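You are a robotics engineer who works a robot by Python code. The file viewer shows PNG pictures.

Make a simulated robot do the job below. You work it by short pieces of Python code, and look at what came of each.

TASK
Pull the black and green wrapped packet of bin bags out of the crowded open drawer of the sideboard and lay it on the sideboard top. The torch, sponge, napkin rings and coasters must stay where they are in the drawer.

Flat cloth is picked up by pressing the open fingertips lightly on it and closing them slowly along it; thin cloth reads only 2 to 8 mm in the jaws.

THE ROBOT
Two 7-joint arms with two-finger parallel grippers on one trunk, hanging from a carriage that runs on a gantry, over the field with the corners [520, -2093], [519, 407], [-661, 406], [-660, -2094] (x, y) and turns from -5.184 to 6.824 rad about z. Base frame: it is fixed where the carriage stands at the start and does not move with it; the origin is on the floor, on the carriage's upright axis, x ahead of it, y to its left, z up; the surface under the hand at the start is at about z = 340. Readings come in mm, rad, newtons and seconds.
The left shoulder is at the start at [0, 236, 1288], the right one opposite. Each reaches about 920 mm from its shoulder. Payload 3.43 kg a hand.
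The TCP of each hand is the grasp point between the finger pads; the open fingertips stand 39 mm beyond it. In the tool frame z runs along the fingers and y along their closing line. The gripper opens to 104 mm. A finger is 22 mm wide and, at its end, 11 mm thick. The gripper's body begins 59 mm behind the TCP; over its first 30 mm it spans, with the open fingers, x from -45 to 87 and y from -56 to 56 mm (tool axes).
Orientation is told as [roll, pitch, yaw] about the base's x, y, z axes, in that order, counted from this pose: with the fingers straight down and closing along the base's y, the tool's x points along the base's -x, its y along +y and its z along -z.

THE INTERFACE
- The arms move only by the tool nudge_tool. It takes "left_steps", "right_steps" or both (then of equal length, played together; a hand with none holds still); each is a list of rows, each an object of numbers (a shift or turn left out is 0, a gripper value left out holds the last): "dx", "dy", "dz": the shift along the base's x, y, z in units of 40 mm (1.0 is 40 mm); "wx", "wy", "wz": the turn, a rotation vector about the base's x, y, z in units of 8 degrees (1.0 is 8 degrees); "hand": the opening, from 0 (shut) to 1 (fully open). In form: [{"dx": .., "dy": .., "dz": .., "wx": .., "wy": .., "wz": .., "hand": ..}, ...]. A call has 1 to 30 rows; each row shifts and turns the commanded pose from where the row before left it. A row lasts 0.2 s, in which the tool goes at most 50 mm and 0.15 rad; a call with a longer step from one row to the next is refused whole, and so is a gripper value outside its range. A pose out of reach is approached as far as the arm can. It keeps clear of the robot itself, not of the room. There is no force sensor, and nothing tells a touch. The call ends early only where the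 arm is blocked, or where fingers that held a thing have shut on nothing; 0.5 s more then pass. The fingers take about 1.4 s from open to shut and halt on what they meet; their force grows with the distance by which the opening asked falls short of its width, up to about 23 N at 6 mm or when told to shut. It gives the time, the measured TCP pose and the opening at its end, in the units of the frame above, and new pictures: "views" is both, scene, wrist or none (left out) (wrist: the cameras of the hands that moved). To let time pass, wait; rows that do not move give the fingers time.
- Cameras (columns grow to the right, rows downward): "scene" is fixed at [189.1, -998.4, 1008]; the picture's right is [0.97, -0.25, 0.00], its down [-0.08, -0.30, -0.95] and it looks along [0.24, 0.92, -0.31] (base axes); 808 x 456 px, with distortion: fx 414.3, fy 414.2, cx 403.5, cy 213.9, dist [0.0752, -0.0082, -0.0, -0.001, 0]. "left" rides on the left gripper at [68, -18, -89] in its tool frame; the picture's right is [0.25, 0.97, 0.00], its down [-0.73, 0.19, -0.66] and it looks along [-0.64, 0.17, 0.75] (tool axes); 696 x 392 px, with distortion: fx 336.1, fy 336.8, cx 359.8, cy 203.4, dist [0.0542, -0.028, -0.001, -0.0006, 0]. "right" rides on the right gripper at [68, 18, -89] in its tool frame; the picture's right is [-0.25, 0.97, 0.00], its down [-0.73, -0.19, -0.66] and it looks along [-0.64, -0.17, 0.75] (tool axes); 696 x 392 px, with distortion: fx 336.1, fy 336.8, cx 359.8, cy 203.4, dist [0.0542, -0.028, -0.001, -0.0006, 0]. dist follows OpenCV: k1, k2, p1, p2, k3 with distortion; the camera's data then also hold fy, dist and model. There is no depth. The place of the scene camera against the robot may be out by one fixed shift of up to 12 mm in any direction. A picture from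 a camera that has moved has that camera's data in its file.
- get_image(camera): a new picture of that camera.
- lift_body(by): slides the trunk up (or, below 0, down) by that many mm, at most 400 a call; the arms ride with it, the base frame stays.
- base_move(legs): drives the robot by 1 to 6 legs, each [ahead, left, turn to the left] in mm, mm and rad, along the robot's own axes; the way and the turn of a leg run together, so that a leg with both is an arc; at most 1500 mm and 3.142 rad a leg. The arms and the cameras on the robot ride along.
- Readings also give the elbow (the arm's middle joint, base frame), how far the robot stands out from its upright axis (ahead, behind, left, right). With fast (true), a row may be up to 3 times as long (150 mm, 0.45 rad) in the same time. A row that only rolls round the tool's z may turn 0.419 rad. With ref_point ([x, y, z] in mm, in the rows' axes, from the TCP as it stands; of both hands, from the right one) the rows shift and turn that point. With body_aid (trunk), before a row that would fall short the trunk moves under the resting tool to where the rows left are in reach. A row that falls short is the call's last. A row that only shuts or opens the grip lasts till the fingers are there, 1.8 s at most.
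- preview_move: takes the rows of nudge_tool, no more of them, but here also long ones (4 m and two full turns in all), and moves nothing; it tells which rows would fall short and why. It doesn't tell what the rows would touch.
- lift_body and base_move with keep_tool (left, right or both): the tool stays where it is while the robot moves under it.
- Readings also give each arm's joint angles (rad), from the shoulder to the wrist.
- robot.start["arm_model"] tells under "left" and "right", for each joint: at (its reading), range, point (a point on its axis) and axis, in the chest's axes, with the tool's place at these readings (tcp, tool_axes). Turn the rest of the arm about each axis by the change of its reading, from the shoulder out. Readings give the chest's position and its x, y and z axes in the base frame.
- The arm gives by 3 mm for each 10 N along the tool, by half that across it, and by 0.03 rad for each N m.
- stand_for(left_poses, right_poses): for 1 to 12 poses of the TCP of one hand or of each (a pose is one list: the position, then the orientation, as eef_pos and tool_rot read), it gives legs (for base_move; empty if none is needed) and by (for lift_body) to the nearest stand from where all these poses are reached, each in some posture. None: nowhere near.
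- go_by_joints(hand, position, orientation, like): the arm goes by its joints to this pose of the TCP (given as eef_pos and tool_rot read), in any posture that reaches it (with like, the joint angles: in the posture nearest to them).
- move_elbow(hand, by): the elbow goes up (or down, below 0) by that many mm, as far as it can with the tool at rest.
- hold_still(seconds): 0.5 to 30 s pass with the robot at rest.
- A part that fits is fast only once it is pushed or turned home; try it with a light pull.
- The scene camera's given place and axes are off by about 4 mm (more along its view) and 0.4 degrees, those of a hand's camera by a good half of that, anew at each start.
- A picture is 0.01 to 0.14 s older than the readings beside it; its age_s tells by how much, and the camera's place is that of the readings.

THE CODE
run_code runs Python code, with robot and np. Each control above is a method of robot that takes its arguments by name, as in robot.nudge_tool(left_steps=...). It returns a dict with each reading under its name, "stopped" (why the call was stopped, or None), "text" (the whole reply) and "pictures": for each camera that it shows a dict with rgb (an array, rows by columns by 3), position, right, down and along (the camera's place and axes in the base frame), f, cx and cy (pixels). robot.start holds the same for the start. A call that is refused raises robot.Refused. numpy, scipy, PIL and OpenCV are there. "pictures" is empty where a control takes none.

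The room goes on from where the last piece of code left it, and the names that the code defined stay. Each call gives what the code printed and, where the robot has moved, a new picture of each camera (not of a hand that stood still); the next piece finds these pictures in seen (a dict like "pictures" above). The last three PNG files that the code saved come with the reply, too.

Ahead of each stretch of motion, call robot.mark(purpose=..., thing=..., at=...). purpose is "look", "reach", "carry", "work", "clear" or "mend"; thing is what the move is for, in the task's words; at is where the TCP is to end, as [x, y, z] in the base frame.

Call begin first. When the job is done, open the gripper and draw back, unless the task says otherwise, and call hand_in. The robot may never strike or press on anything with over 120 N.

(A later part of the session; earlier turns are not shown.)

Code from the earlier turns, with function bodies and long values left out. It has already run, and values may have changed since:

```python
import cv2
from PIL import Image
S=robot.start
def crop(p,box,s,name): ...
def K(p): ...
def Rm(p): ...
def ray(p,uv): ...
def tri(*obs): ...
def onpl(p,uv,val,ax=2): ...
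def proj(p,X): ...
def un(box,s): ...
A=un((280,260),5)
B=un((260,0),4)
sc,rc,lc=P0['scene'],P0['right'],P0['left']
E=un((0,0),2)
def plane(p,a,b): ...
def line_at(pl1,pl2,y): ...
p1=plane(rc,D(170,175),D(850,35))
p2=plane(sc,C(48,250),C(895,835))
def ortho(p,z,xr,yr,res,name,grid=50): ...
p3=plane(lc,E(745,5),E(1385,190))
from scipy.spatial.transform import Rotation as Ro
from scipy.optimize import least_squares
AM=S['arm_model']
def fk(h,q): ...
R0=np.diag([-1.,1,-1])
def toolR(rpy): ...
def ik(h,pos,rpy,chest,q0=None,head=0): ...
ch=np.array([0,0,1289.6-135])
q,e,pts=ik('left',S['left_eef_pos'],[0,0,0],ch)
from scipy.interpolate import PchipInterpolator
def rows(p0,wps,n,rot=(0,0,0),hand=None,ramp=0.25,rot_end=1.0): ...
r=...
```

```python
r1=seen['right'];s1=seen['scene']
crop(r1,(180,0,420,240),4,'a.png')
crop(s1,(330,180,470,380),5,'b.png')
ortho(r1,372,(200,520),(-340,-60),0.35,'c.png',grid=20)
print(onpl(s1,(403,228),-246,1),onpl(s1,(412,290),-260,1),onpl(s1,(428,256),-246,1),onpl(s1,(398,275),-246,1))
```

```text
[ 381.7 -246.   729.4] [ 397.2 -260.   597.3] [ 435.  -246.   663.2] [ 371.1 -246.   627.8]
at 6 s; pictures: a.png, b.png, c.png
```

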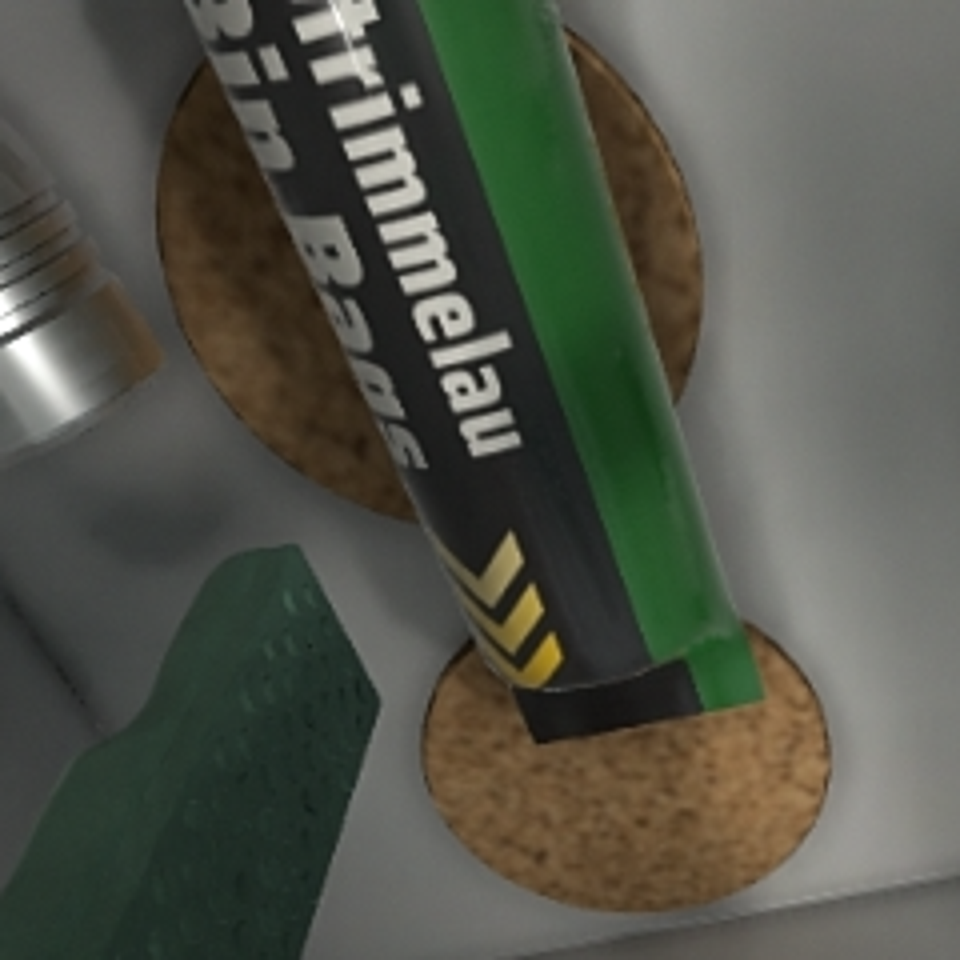

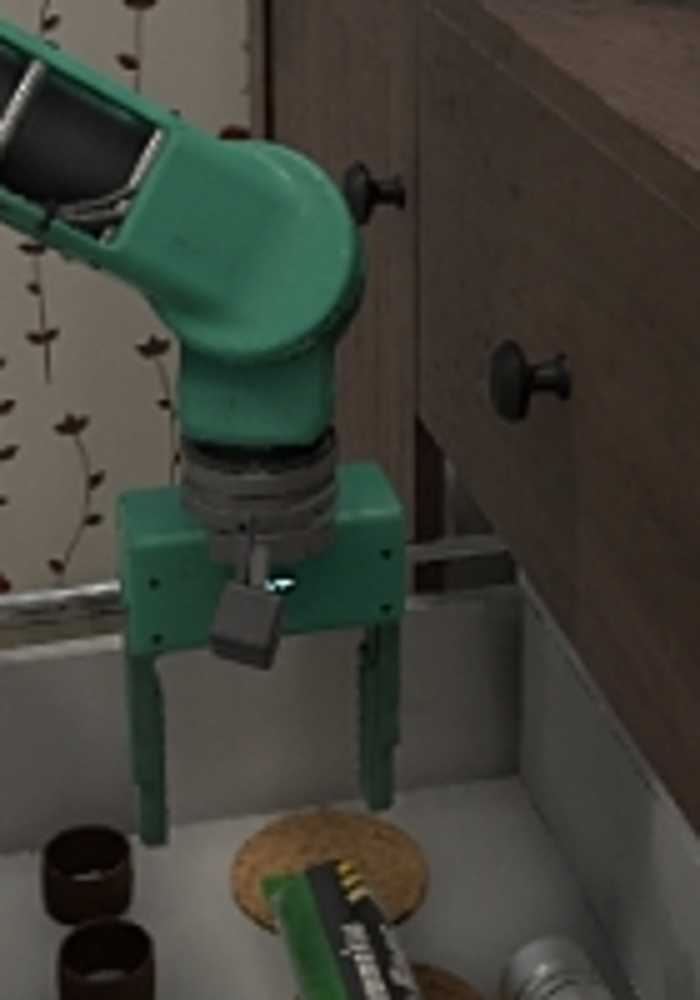

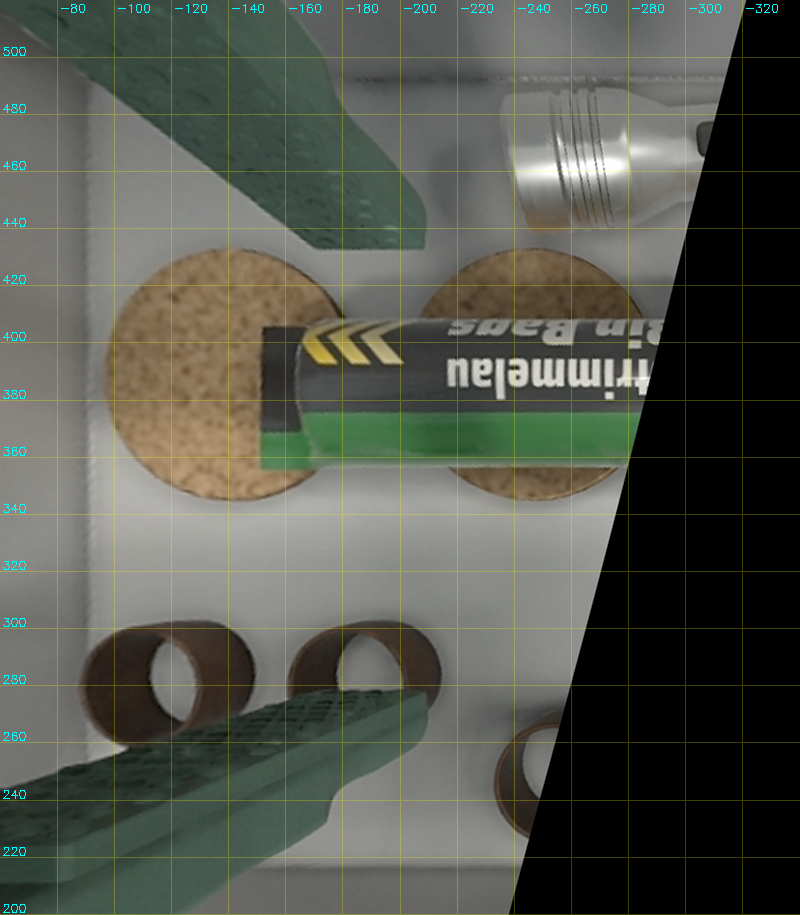

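```python
F=un((180,0),4)
print('far crimp corner',tri((r1,F(538,744)),(rc,B(730,43))))
print('u',tri((r1,F(493,440)),(rc,B(553,49))),tri((r1,F(493,440)),(sc,A(603,528))))
print('green crimp',tri((r1,F(765,699)),(sc,A(512,478))))
for z in (340,345,350,355):
    print(z,'coaster +x edge',onpl(r1,F(165,290),z),onpl(rc,B(560,170),z),' far c',onpl(r1,F(660,910),z),onpl(sc,A(580,408),z))
for dz in(-125,-135,-140):
  ch=np.array([0,0,1289.6+dz])
  for t in(0,-3,-5):
    q,e,pts=ik('right',[382,-246,394],[0,np.radians(t),1.571],ch,r['right_joint angles'])
    # lean about base y
    rpy=(Ro.from_euler('y',t,degrees=True)*Ro.from_euler('z',90,degrees=True)).as_euler('xyz')
    q,e,pts=ik('right',[381,-246,394],rpy,ch,r['right_joint angles']);print(dz,t,q.round(2),round(e,1),pts[5].round())
```

```text
far crimp corner (array([ 405.8, -152.3,  372.7]), [0.7, 0.7])
u (array([ 378.6, -234.9,  410.4]), [0.3, 0.3]) (array([ 380.9, -229.2,  396.6]), [1.4, 1.4])
green crimp (array([ 354.9, -149.5,  370. ]), [1.2, 1.2])
340 coaster +x edge [ 448.  -248.2  340. ] [ 450.1 -238.1  340. ]  far c [404.3 -66.5 340. ] [408.6 -60.7 340. ]
345 coaster +x edge [ 445.5 -249.4  345. ] [ 448.6 -238.2  345. ]  far c [402.8 -71.3 345. ] [406.9 -67.8 345. ]
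350 coaster +x edge [ 443.1 -250.7  350. ] [ 447.1 -238.4  350. ]  far c [401.2 -76.1 350. ] [405.3 -74.8 350. ]
355 coaster +x edge [ 440.7 -252.   355. ] [ 445.6 -238.6  355. ]  far c [399.6 -80.9 355. ] [403.6 -81.8 355. ]
-125 0 [0.03 0.13 0.09 0.74 2.84 1.13 1.24] 0.0 [ 381. -246.  609.]
-125 -3 [0.03 0.08 0.1  0.79 2.85 1.08 1.25] 0.0 [ 370. -246.  608.]
-125 -5 [0.03 0.09 0.02 0.88 2.86 1.05 1.26] 0.0 [ 362. -246.  608.]
-135 0 [0.03 0.09 0.12 0.79 2.82 1.17 1.22] 0.0 [ 381. -246.  609.]
-135 -3 [0.03 0.04 0.13 0.84 2.84 1.12 1.24] 0.0 [ 370. -246.  608.]
-135 -5 [0.03 0.01 0.14 0.87 2.85 1.08 1.25] 0.0 [ 362. -246.  608.]
-140 0 [0.03 0.06 0.14 0.82 2.81 1.2  1.22] 0.0 [ 381. -246.  609.]
-140 -3 [0.03 0.02 0.15 0.86 2.83 1.14 1.23] 0.0 [ 370. -246.  608.]
-140 -5 [ 0.03 -0.01  0.15  0.89  2.85  1.11  1.24] 0.0 [ 362. -246.  608.]
at 6 s; pictures: none, as the robot has not moved
```

```python
robot.mark(purpose='reach',thing='packet of bin bags',at=[380,-245,395])
r=robot.lift_body(by=-125,keep_tool='both');print(r['text'])
st=rows(r['right_eef_pos'],[[371,-245,472],[379,-245,440],[380,-245,395]],10,rot=(0,-4,0),hand=0.70,rot_end=0.5)
print(robot.preview_move(right_steps=st)['text'])
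```

```text
t: 13.8
left_eef_pos: [475.5, 12.0, 1000.4]
left_tool_rot: [0.0, 0.001, 0.001]
left_grip_width: 104.1
left_joint angles: [-0.44, 0.12, 1.559, 0.38, 1.847, 2.861, 2.286]
left_elbow: [159.0, 161.1, 1069.1]
right_eef_pos: [340.2, -246.4, 509.8]
right_tool_rot: [-0.002, -0.001, 1.57]
right_grip_width: 84.6
right_joint angles: [0.03, -0.213, 0.099, 1.435, 2.677, 1.573, 1.077]
right_elbow: [-15.2, -237.7, 854.7]
right hand out of reach, approached as far as the arm can: row 1
trunk travel left (down, up): [-190.0, 450.0]
robot x, y, heading: [0.3, 1.5, -0.002]
stands out: [540.0, 98.0, 330.0, 342.0]
chest position: [0.1, 0.3, 1176.2]
chest axes: [[1.0, 0.0, 0.0], [0.0, 1.0, 0.0], [0.0, 0.0, 1.0]]
right hand would fall short: row 10 (row 10: joint 5 at its end (1 is at the shoulder); short by 3.0 mm and 0.0 rad; another posture of the arm reaches the last pose; with body_aid the robot looks for a place from which the rows are in reach)
at 14 s; pictures: scene
```

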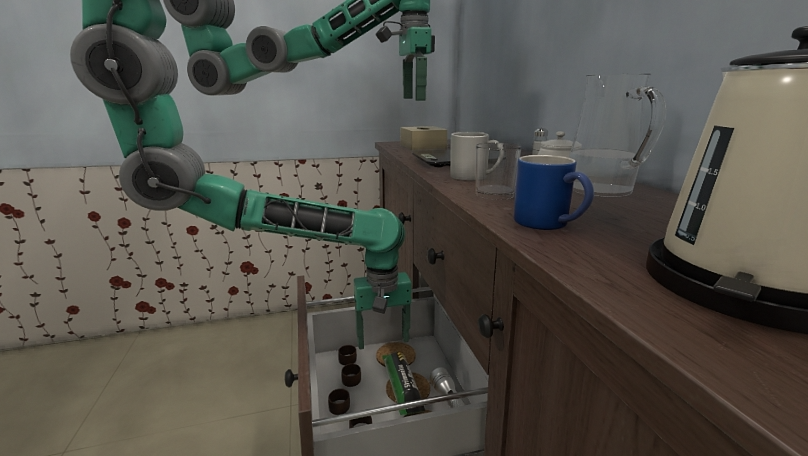

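```python
r=robot.lift_body(by=-30);print(r['right_eef_pos'],r['left_eef_pos'],r['chest position'],r['stopped'])
assert r['right_eef_pos'][2]>465 and not r['stopped']
st=rows(r['right_eef_pos'],[[370,-245,463],[377.5,-245,436],[380,-245,395]],10,rot=(0,-4,0),hand=0.70,rot_end=0.5)
pv=robot.preview_move(right_steps=st)['text'];print(pv)
if 'every row' in pv:
    r=robot.nudge_tool(right_steps=st);print(r['text'])
```

```text
[340.6, -245.7, 479.1] [476.6, 12.0, 969.8] [-1.5, -0.3, 1145.8] None
every row is in reach
t: 17.5
left_eef_pos: [476.5, 12.1, 969.5]
left_tool_rot: [0.0, 0.001, 0.001]
left_grip_width: 104.1
left_joint angles: [-0.44, 0.12, 1.559, 0.382, 1.843, 2.864, 2.283]
left_elbow: [160.0, 161.5, 1042.5]
right_eef_pos: [381.5, -245.6, 394.3]
right_tool_rot: [-0.071, -0.001, 1.573]
right_grip_width: 72.9
right_joint angles: [0.028, 0.073, -0.04, 1.031, 2.827, 1.164, 1.223]
right_elbow: [54.1, -236.1, 825.3]
right joints allow a turn about the tool's z of: [1.745, -4.189]
trunk travel left (down, up): [-160.0, 480.0]
robot x, y, heading: [0.3, 1.5, -0.002]
stands out: [540.0, 94.0, 330.0, 342.0]
chest position: [-1.7, -0.3, 1145.8]
chest axes: [[1.0, 0.0, -0.0001], [0.0, 1.0, 0.0], [0.0001, 0.0, 1.0]]
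at 17 s; pictures: scene, right, left
```

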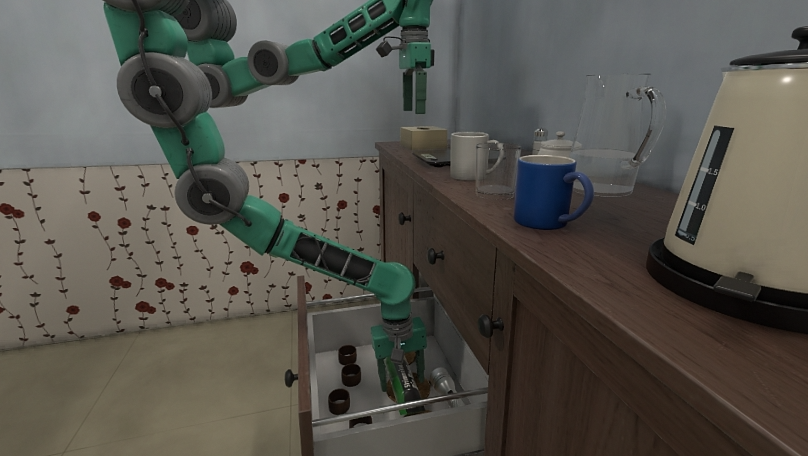

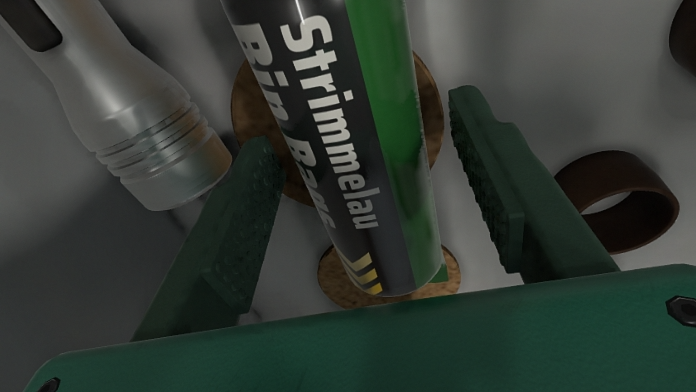

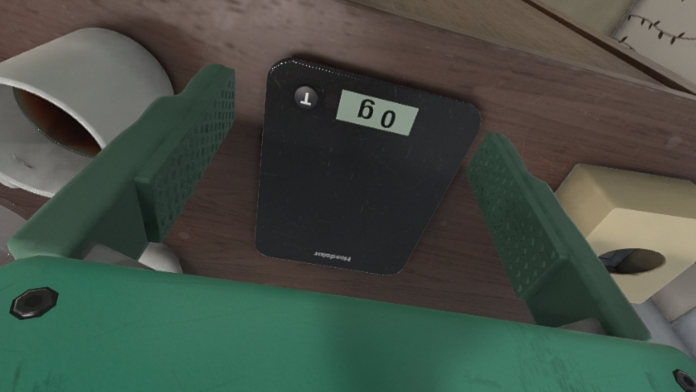

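```python
r2=seen['right']
print('i dot',tri((r1,F(411,97)),(r2,(332,107))),'u',tri((r1,F(493,440)),(r2,(365,222))))
for z in (340,345,350):print(z,onpl(r2,(443,115),z),onpl(r1,F(703,270),z),onpl(r2,(231,115),z),onpl(r1,F(165,290),z))
r=robot.nudge_tool(right_steps=[dict(hand=0.38)]);print(r['right_eef_pos'],r['right_grip_width'],r['stopped'])
```

```text
i dot (array([ 376. , -278.1,  400.3]), [1.6, 1.6]) u (array([ 382.9, -227.1,  391.8]), [0.8, 0.8])
340 [ 346.6 -236.7  340. ] [ 348.9 -227.   340. ] [ 442.2 -257.9  340. ] [ 448.  -248.2  340. ]
345 [ 346.9 -239.4  345. ] [ 348.4 -228.7  345. ] [ 439.1 -259.8  345. ] [ 445.5 -249.4  345. ]
350 [ 347.2 -242.1  350. ] [ 347.9 -230.4  350. ] [ 436.  -261.8  350. ] [ 443.1 -250.7  350. ]
[381.5, -245.6, 394.2] 50.8 None
at 19 s; pictures: scene, right
```

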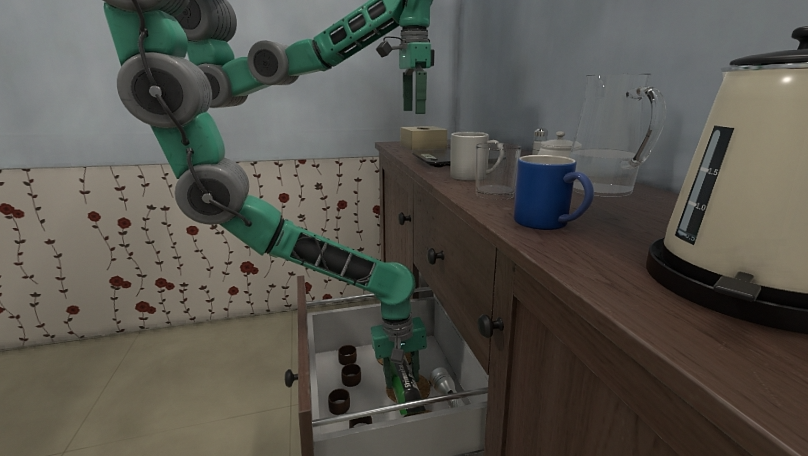

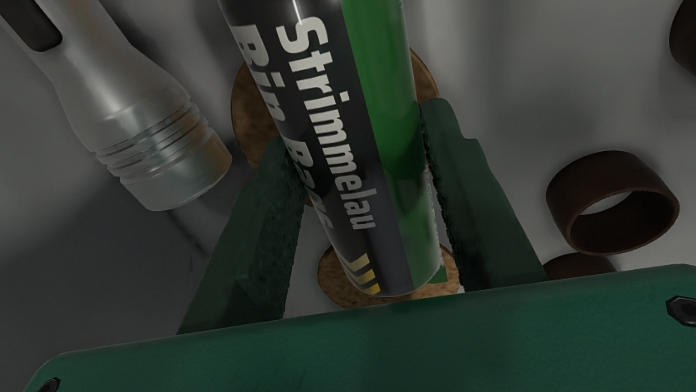

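```python
r3=seen['right'];G=np.array(r['right_eef_pos'])
robot.mark(purpose='carry',thing='packet of bin bags',at=[755,260,852])
st=rows(r['right_eef_pos'],[[380,-245.6,435],[352,-245.6,500],[338,-245,580],[340,-225,720],[355,-190,860]],20,ramp=0.35)
pv=robot.preview_move(right_steps=st)['text'];print(pv)
if 'every row' in pv:
    r=robot.nudge_tool(right_steps=st);print(r['text'])
```

```text
every row is in reach
t: 23.2
left_eef_pos: [476.4, 12.1, 969.5]
left_tool_rot: [0.0, 0.001, 0.001]
left_grip_width: 104.1
left_joint angles: [-0.44, 0.12, 1.559, 0.382, 1.843, 2.864, 2.283]
left_elbow: [160.0, 161.5, 1042.5]
right_eef_pos: [353.1, -190.5, 862.1]
right_tool_rot: [-0.069, 0.001, 1.573]
right_grip_width: 50.0
right_joint angles: [-0.134, -0.744, 1.264, 1.614, 1.819, 2.88, 0.387]
right_elbow: [3.6, -234.9, 904.5]
right joints allow a turn about the tool's z of: [2.443, -3.665]
trunk travel left (down, up): [-160.0, 480.0]
robot x, y, heading: [0.3, 1.5, -0.002]
stands out: [540.0, 188.0, 330.0, 316.0]
chest position: [-1.7, -0.3, 1145.8]
chest axes: [[1.0, 0.0, -0.0001], [0.0, 1.0, 0.0], [0.0001, 0.0, 1.0]]
at 23 s; pictures: scene, right
```

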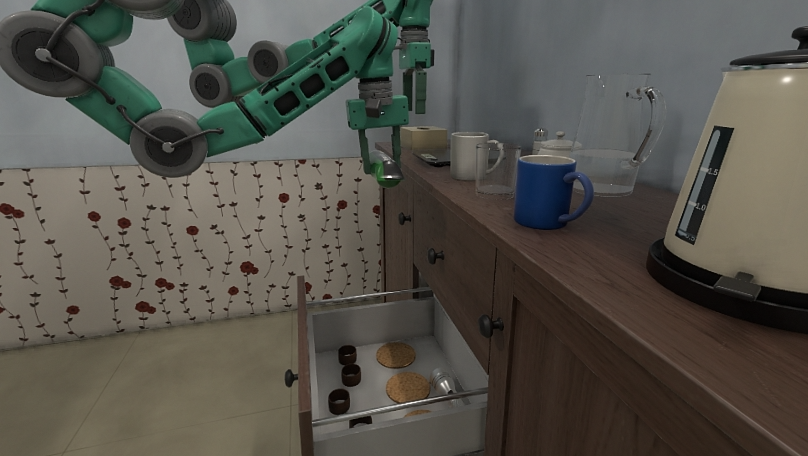

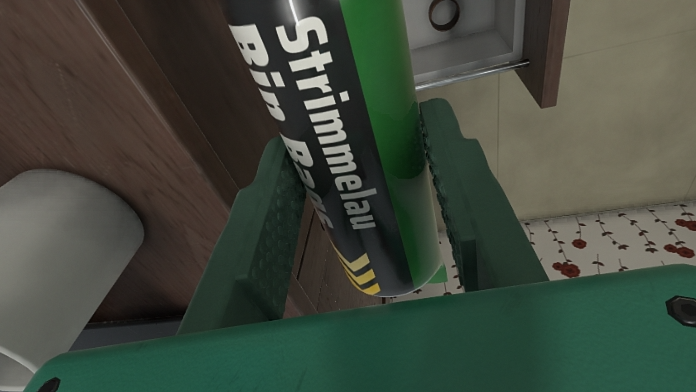

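```python
r=robot.lift_body(by=135);print(r['right_eef_pos'],r['left_eef_pos'],r['chest position'],r['right_grip_width'],r['stopped'])
assert r['right_eef_pos'][2]>980 and not r['stopped'] and r['right_grip_width']>45
r=robot.base_move(legs=[[220,280,0.3]]);print(r['text'])
```

```text
[353.4, -189.3, 995.6] [475.2, 12.3, 1105.0] [1.2, -0.4, 1276.4] 50.0 None
t: 28.0
left_eef_pos: [625.7, 465.2, 1104.7]
left_tool_rot: [0.0, 0.001, 0.303]
left_grip_width: 104.1
left_joint angles: [-0.44, 0.129, 1.578, 0.353, 1.852, 2.855, 2.292]
left_elbow: [278.2, 514.3, 1176.6]
right_eef_pos: [570.1, 237.2, 996.2]
right_tool_rot: [-0.073, -0.004, 1.875]
right_grip_width: 50.0
right_joint angles: [-0.134, -0.819, 1.372, 1.555, 1.916, 2.775, 0.485]
right_elbow: [243.2, 87.3, 1047.6]
trunk travel left (down, up): [-291.0, 349.0]
robot x, y, heading: [176.8, 313.9, 0.306]
stands out: [540.0, 197.0, 330.0, 315.0]
chest position: [174.5, 311.1, 1277.8]
chest axes: [[0.954, 0.2996, 0.0001], [-0.2996, 0.954, 0.0002], [0.0, -0.0002, 1.0]]
at 28 s; pictures: scene, right, left
```

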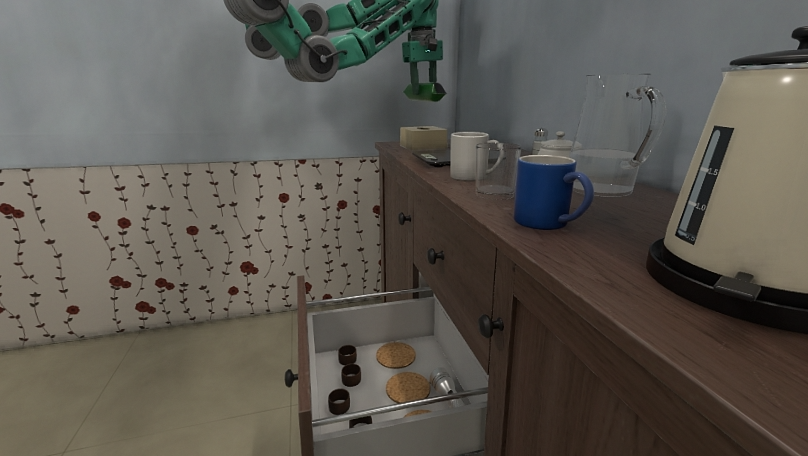

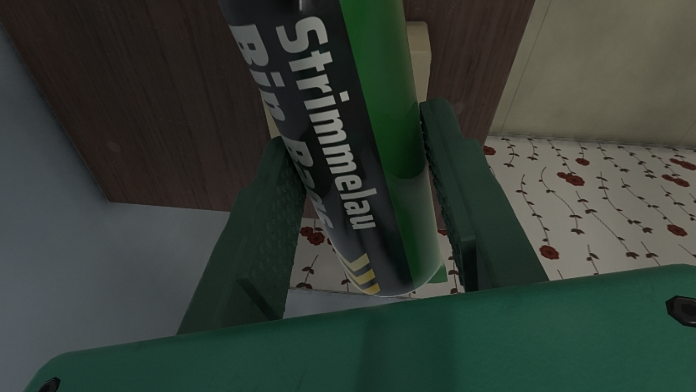

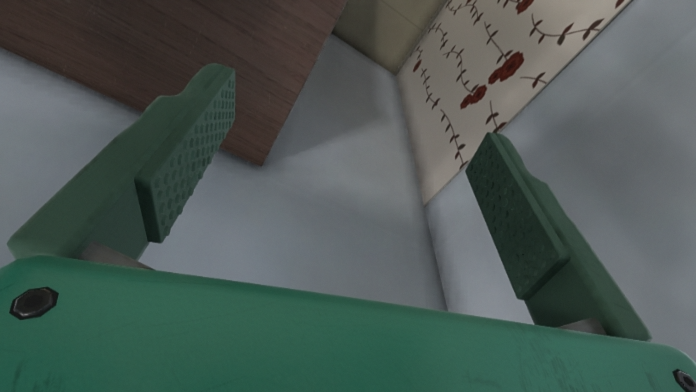

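```python
r4=seen['right'];l4=seen['left'];s4=seen['scene']
print('back corner',tri((r4,(111,202)),(l4,(262,166))))
print('spot',tri((r4,(458,108)),(lc,E(1305,250))))
print('box corner',tri((r4,(427,22)),(lc,E(1128,293))))
pl_r=plane(r4,(534,3),(487,135));print([line_at(pl_r,p1,y) for y in(-300,0,300)],[line_at(pl_r,p3,y) for y in(100,300)],[line_at(pl_r,p2,y) for y in(100,300)])
ortho(r4,800,(420,920),(50,500),0.6,'a.png')
ortho(l4,800,(420,920),(50,500),0.6,'b.png')
crop(s4,(385,30,475,120),10,'c.png')
```

```text
back corner (array([875.4, 457.8, 795.5]), [0.4, 0.4])
spot (array([491.3, 300.9, 795.5]), [0.2, 0.2])
box corner (array([531.4, 234.3, 797.2]), [0.6, 0.6])
[array([ 458.8, -300. ,  798.5]), array([458.6,   0. , 797.3]), array([458.4, 300. , 796.1])] [array([458.8, 100. , 797.6]), array([458.2, 300. , 795.5])] [array([460.4, 100. , 801.8]), array([460.1, 300. , 800.5])]
at 28 s; pictures: a.png, b.png, c.png
```

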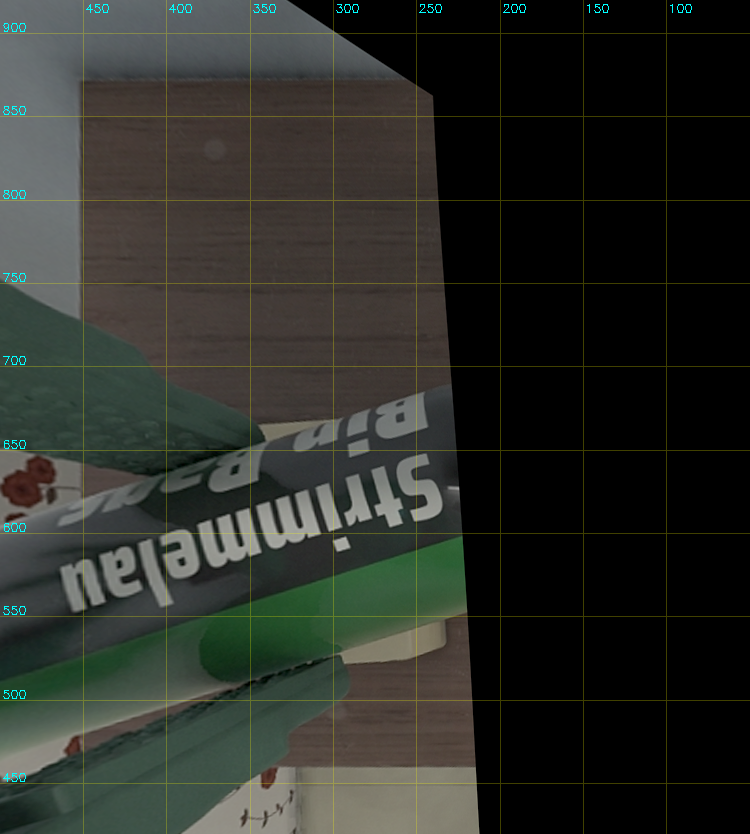

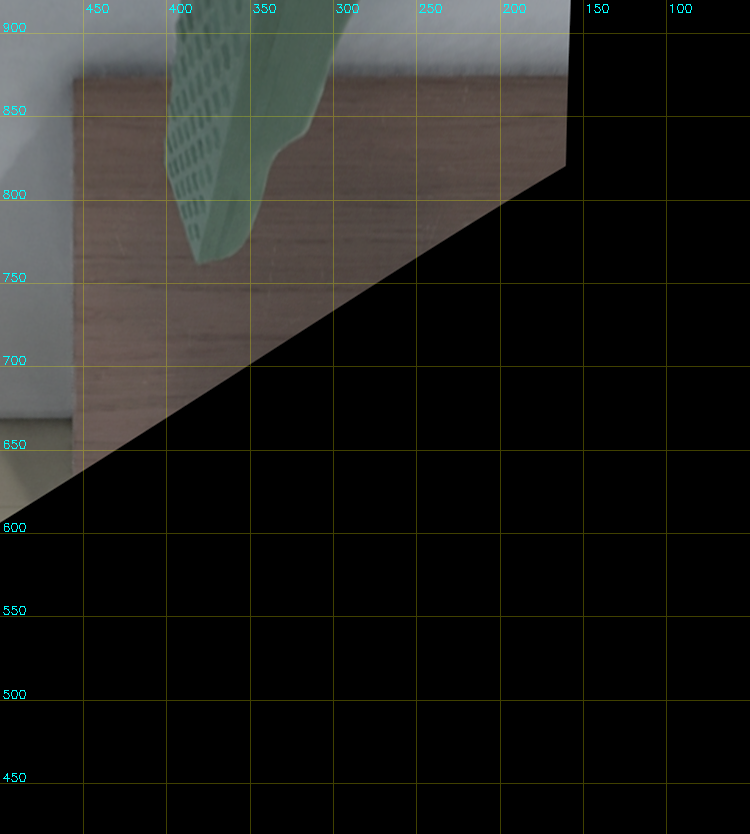

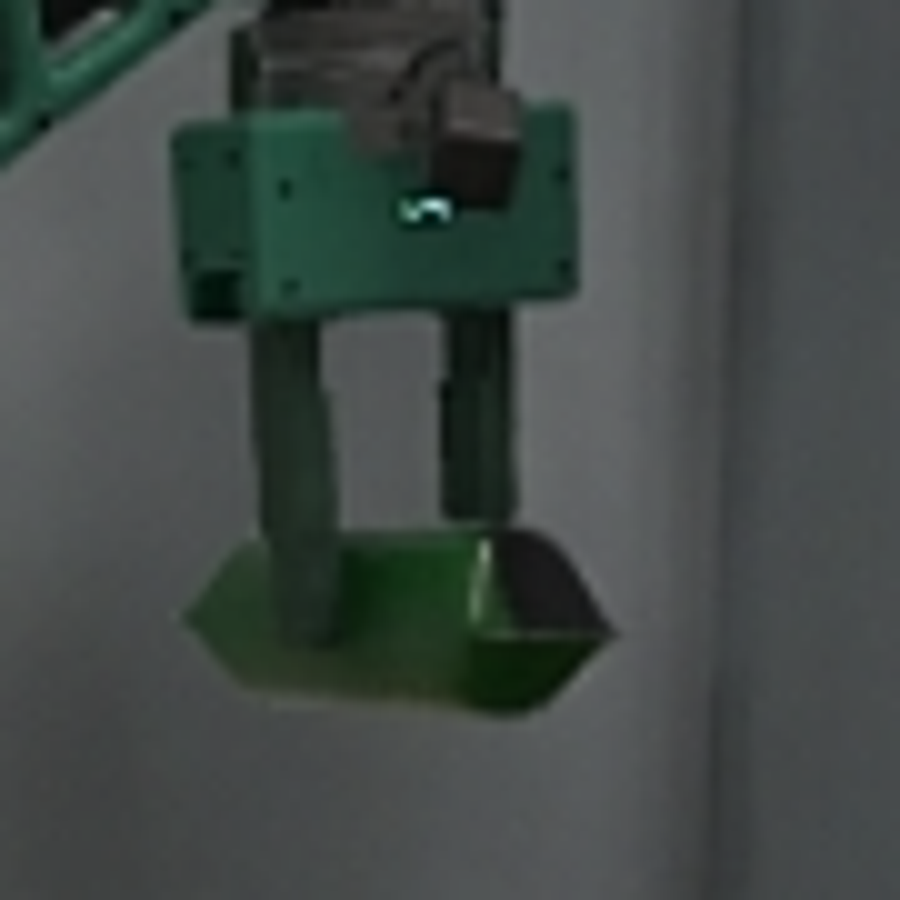

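```python
robot.mark(purpose='carry',thing='packet of bin bags',at=[755,260,844.5])
st=rows(r['right_eef_pos'],[[685,251,978],[745,259,925],[755,260,880],[755,260,844.5]],17,rot=(0,0,-17.3),ramp=0.45,rot_end=0.8)
pv=robot.preview_move(right_steps=st)['text'];print(pv)
if 'every row' in pv:
    r=robot.nudge_tool(right_steps=st,views='both');print(r['text'])
```

```text
every row is in reach
t: 31.6
left_eef_pos: [625.9, 465.3, 1104.7]
left_tool_rot: [0.0, 0.001, 0.303]
left_grip_width: 104.1
left_joint angles: [-0.44, 0.12, 1.557, 0.382, 1.845, 2.862, 2.285]
left_elbow: [278.9, 513.8, 1175.1]
right_eef_pos: [757.4, 260.3, 849.5]
right_tool_rot: [-0.075, -0.007, 1.574]
right_grip_width: 50.0
right_joint angles: [-0.03, 0.07, 0.656, 1.047, 2.405, 2.101, 1.18]
right_elbow: [382.4, 136.4, 1022.9]
right joints allow a turn about the tool's z of: [1.745, -4.363]
trunk travel left (down, up): [-291.0, 349.0]
robot x, y, heading: [177.0, 314.3, 0.306]
stands out: [595.0, 94.0, 330.0, 309.0]
chest position: [175.9, 311.5, 1281.6]
chest axes: [[0.954, 0.2997, 0.0], [-0.2997, 0.954, -0.0002], [-0.0001, 0.0002, 1.0]]
at 32 s; pictures: scene, right
```

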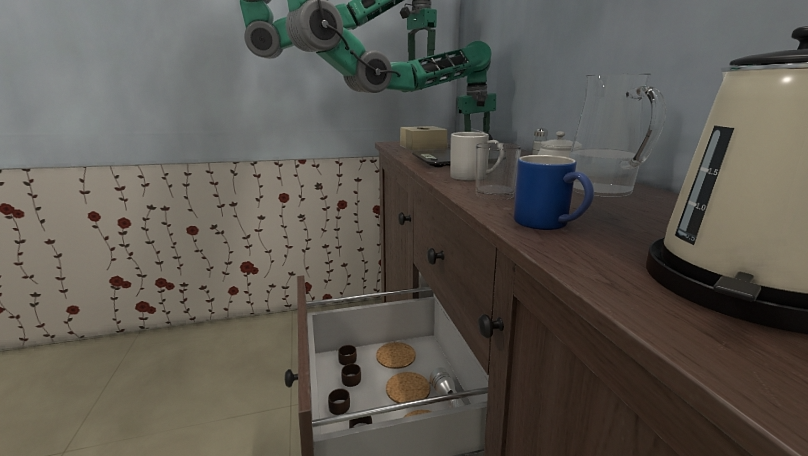

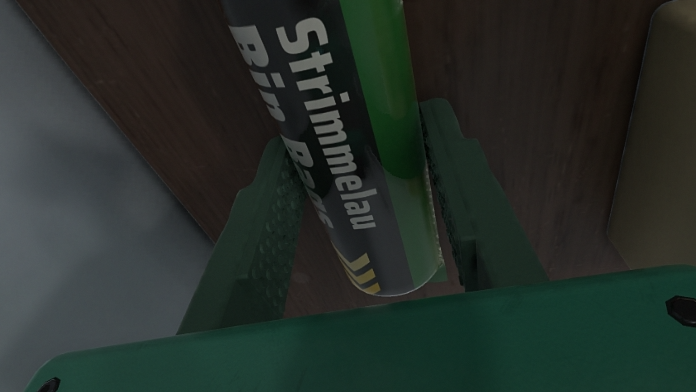

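```python
g=robot.get_image(camera='right');print(g['text'][:900]);r5=g['pictures']['right']
print({a:b for a,b in r5.items() if a!='rgb'})
def gray(p):return cv2.cvtColor(p['rgb'],cv2.COLOR_RGB2GRAY).astype(np.float32)
for nm,(x0,y0,x1,y1) in dict(S=(270,12,335,70),u=(335,170,382,235),ch=(345,250,385,292)).items():
    o=[]
    for p in (r4,r5):
        W=np.eye(2,3,dtype=np.float32);W[0,2]=x0;W[1,2]=y0
        cc,W=cv2.findTransformECC(gray(r3)[y0:y1,x0:x1],gray(p),W,cv2.MOTION_TRANSLATION);o.append((W[:,2]-[x0,y0]).round(2))
    print(nm,o)
def patch(p,z,xr,yr,res=0.5):
    X,Y=np.meshgrid(np.arange(*xr,res),np.arange(*yr,res),indexing='ij')
    uv=proj(p,np.stack([X.ravel(),Y.ravel(),np.full(X.size,z)],1)).reshape(X.shape+(2,)).astype(np.float32)
    a=cv2.remap(np.log(gray(p)+5),uv[...,0],uv[...,1],cv2.INTER_LINEAR)
    return cv2.GaussianBlur(a,(0,0),6,sigmaY=2)-cv2.GaussianBlur(a,(0,0),16)
for z in range(788,810,2):
    a=patch(r4,z,(805,860),(250,320));b=patch(r5,z,(805,860),(250,320))
    print(z,round(np.corrcoef(a.ravel(),b.ravel())[0,1],3),onpl(r5,(100,115),z),onpl(r4,(60,112),z))
im=(255*(r5['rgb']/255.)**0.55).astype(np.uint8);Image.fromarray(im).resize((1392,784),Image.BICUBIC).save('a.png')
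```

```text
taken
{'position': array([731.3, 191.1, 936.9]), 'right': array([-0.9658,  0.2494, -0.0714]), 'down': array([0.1374, 0.7251, 0.6749]), 'along': array([ 0.22  ,  0.6419, -0.7345]), 'f': 336.1, 'cx': 359.8, 'cy': 203.4, 'fy': 336.8, 'dist': array([ 0.0542, -0.028 , -0.001 , -0.0006,  0.    ]), 'model': 'radial', 'age_s': 0.029}
S [array([ 0.  , -0.15]), array([0.04, 0.89])]
u [array([-0.12, -0.11]), array([0.16, 0.22])]
ch [array([-0.65,  0.31]), array([ 0.09, -0.45])]
788 0.286 [890.7 238.  788. ] [878.9 343.6 788. ]
790 0.108 [888.5 237.3 790. ] [876.8 342.4 790. ]
792 0.021 [886.4 236.7 792. ] [874.7 341.2 792. ]
794 0.019 [884.3 236.1 794. ] [872.5 339.9 794. ]
796 0.206 [882.1 235.4 796. ] [870.4 338.7 796. ]
798 0.239 [880.  234.8 798. ] [868.3 337.5 798. ]
800 0.248 [877.8 234.2 800. ] [866.2 336.3 800. ]
802 0.213 [875.7 233.6 802. ] [864.1 335.1 802. ]
804 0.179 [873.6 232.9 804. ] [861.9 333.8 804. ]
806 0.121 [871.4 232.3 806. ] [859.8 332.6 806. ]
808 0.16 [869.3 231.7 808. ] [857.7 331.4 808. ]
at 32 s; pictures: a.png
```

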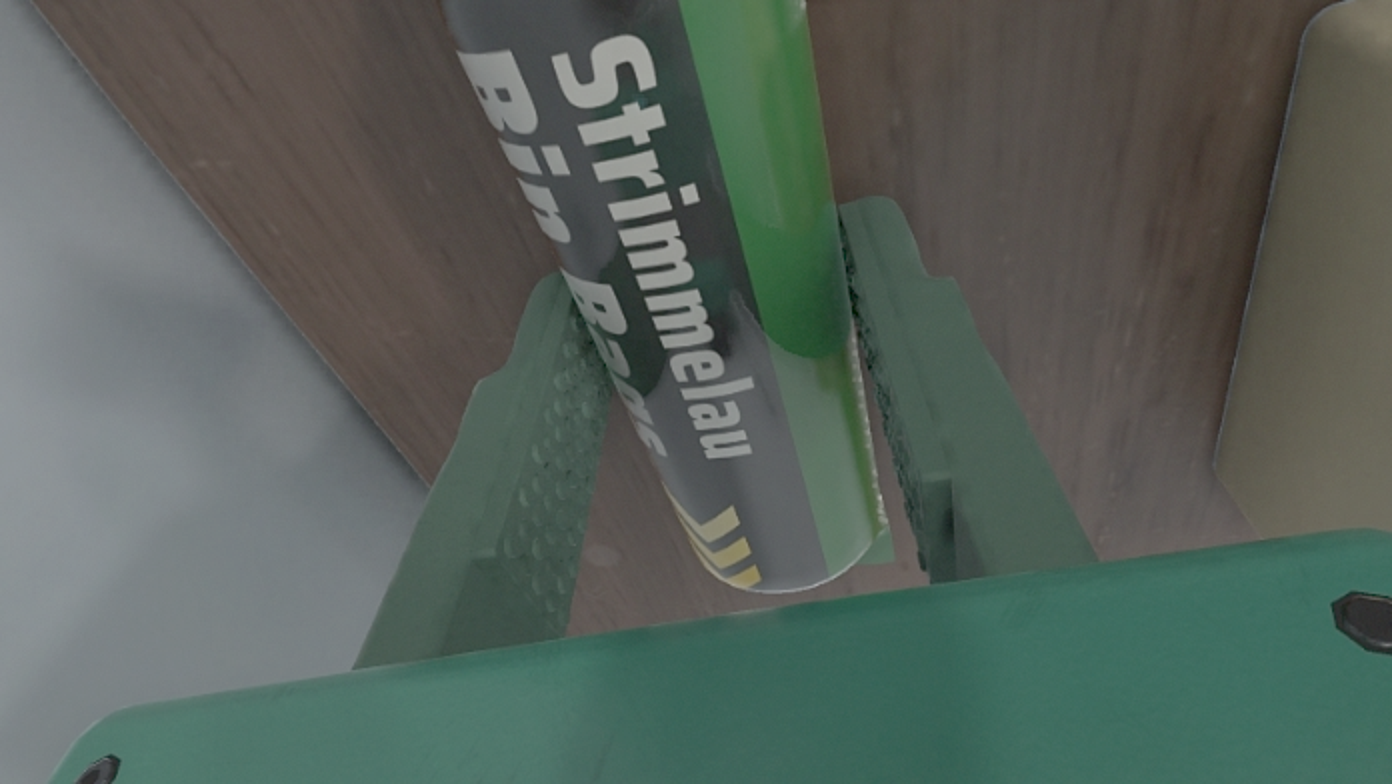

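```python
print('spot',tri((r5,E(600,555)),(r4,(113.5,146))))
def edge(p,rows_,guess,w=8):
    g=cv2.GaussianBlur(gray(p),(0,0),0.8);rgb=cv2.GaussianBlur(p['rgb'].astype(np.float32),(0,0),0.8);c=(rgb[...,0]-rgb[...,2])/(g+3);pts=[]
    for v in rows_:
        u0=int(guess(v));s=c[v,u0-w:u0+w+1];m=(s[:3].mean()+s[-3:].mean())/2;i=np.argmax(s>m)
        if i>0:pts.append((u0-w+i-1+(m-s[i-1])/(s[i]-s[i-1]),v))
    return pts
e5=edge(r5,range(20,230,5),lambda v:14+v*0.83);e4=edge(r4,range(45,195,5),lambda v:111-(202-v)*0.63)
for z in(794,796,798,800,802,804):
    print(z,np.median([onpl(r5,p,z)[0] for p in e5]),np.median([onpl(r4,p,z)[0] for p in e4]),onpl(l4,(100,95),z)[0], onpl(r5,E(1214,468),z))
```

```text
spot (array([831.9, 371.8, 799.1]), [0.5, 0.5])
794 879.8 878.8 882.6 [640.  365.5 794. ]
796 877.7 876.6500000000001 881.0 [641.3 363.1 796. ]
798 875.6 874.5 879.4 [642.5 360.6 798. ]
800 873.5 872.3 877.8 [643.8 358.2 800. ]
802 871.5 870.2 876.3 [645.1 355.8 802. ]
804 869.4 868.0 874.7 [646.4 353.3 804. ]
at 32 s; pictures: none, as the robot has not moved
```

```python
robot.mark(purpose='clear',thing='packet of bin bags',at=[700,215,1000])
st=[dict(hand=0.78)]+rows(r['right_eef_pos'],[[754,260,900],[735,245,955],[700,215,1000]],9,hand=1.0,ramp=0.35)
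pv=robot.preview_move(right_steps=st)['text'];print(pv)
if 'every row' in pv:
    r=robot.nudge_tool(right_steps=st);print(r['text'])
```

```text
every row is in reach
t: 34.9
left_eef_pos: [625.8, 465.5, 1104.7]
left_tool_rot: [0.0, 0.001, 0.303]
left_grip_width: 104.1
left_joint angles: [-0.44, 0.122, 1.559, 0.382, 1.845, 2.862, 2.283]
left_elbow: [278.9, 513.8, 1175.1]
right_eef_pos: [697.0, 214.6, 996.6]
right_tool_rot: [-0.074, 0.0, 1.575]
right_grip_width: 103.8
right_joint angles: [0.017, -0.271, 1.187, 1.171, 1.96, 2.712, 0.682]
right_elbow: [349.7, 116.8, 1055.8]
right joints allow a turn about the tool's z of: [2.443, -3.84]
trunk travel left (down, up): [-291.0, 349.0]
robot x, y, heading: [177.0, 314.3, 0.306]
stands out: [540.0, 117.0, 330.0, 334.0]
chest position: [175.7, 311.6, 1281.4]
chest axes: [[0.954, 0.2998, -0.0001], [-0.2998, 0.954, 0.0], [0.0001, 0.0, 1.0]]
at 35 s; pictures: scene, right
```

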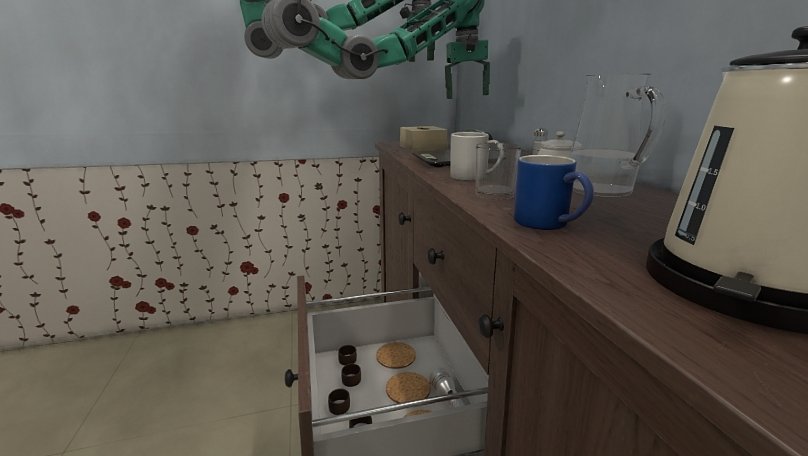

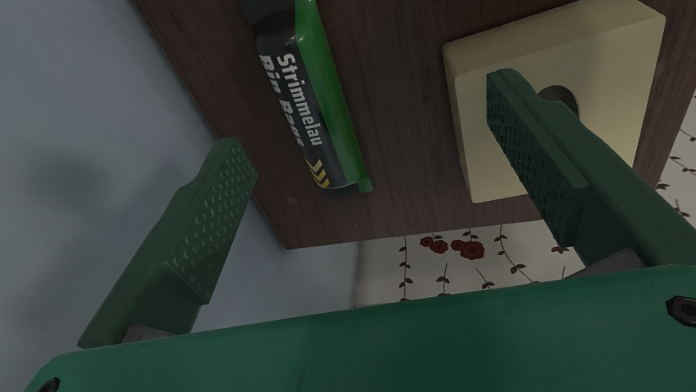

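```python
r6=seen['right']
robot.hold_still(seconds=1.5)
r7=robot.get_image(camera='right')['pictures']['right'];s7=robot.get_image(camera='scene')['pictures']['scene']
x0,y0,x1,y1=255,50,335,190
W=np.eye(2,3,dtype=np.float32);W[0,2]=x0;W[1,2]=y0
print(cv2.findTransformECC(gray(r6)[y0:y1,x0:x1],gray(r7),W,cv2.MOTION_TRANSLATION)[1][:,2]-[x0,y0])
ortho(r7,824,(480,920),(100,480),0.6,'a.png')
b=(280,290,500,450)
Image.fromarray(np.hstack([p['rgb'][b[1]:b[3],b[0]:b[2]] for p in(sc,s7)])).resize((1320,480),Image.BICUBIC).save('b.png')
d=np.abs(cv2.GaussianBlur(gray(sc),(0,0),1)-cv2.GaussianBlur(gray(s7),(0,0),1));Image.fromarray(np.clip(d*5,0,255).astype(np.uint8)).save('c.png')
```

```text
[0.30912781 0.21014404]
at 36 s; pictures: scene, a.png, b.png, c.png
```

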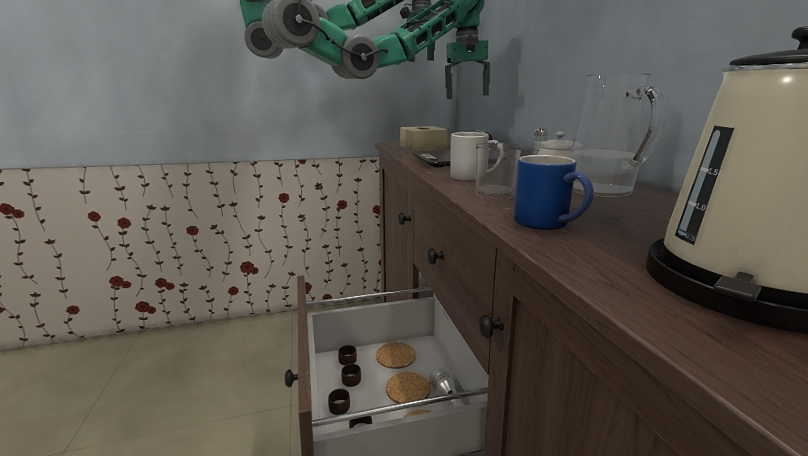

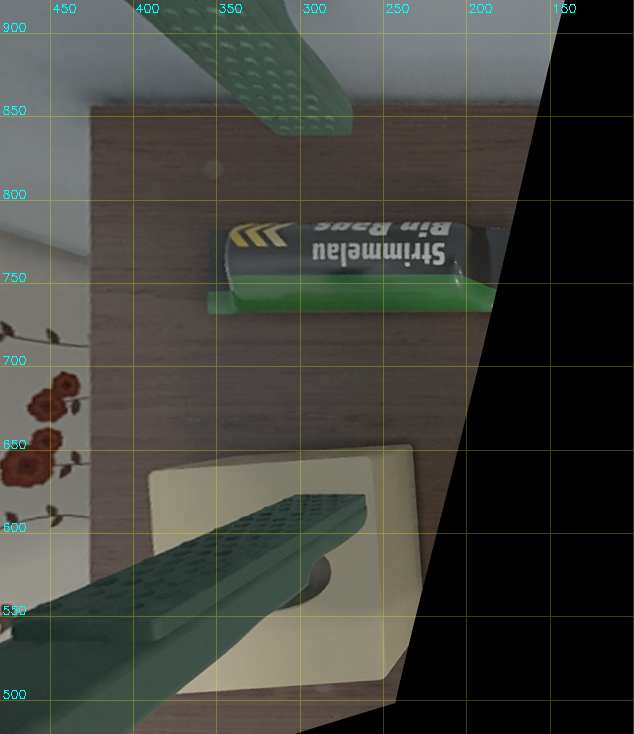

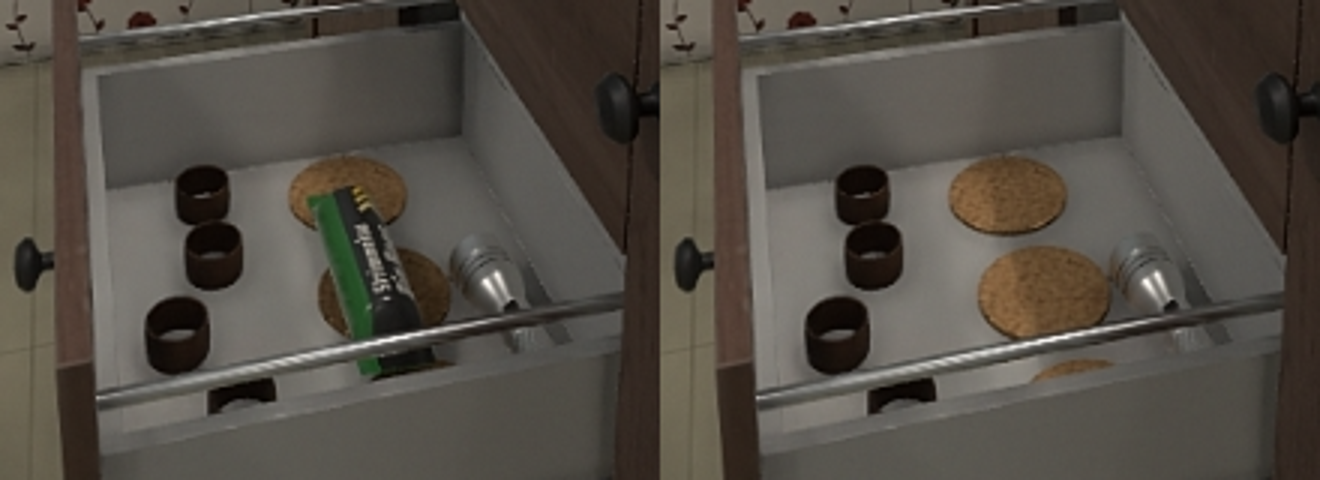

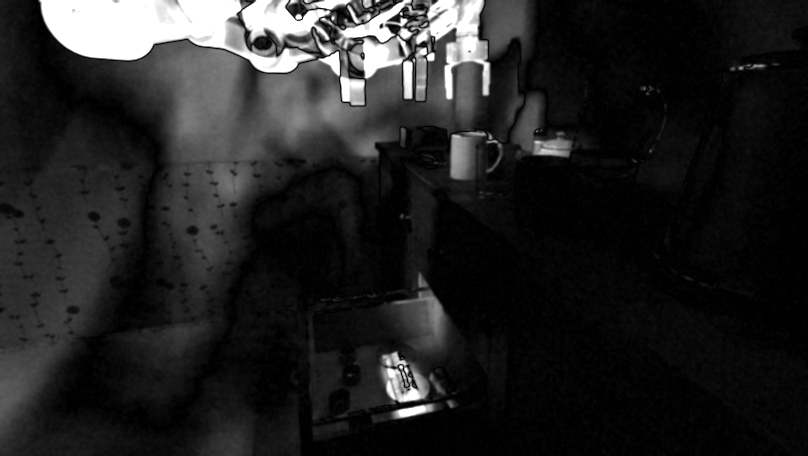

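Request:
hand_in()

```text
Handed in.
```

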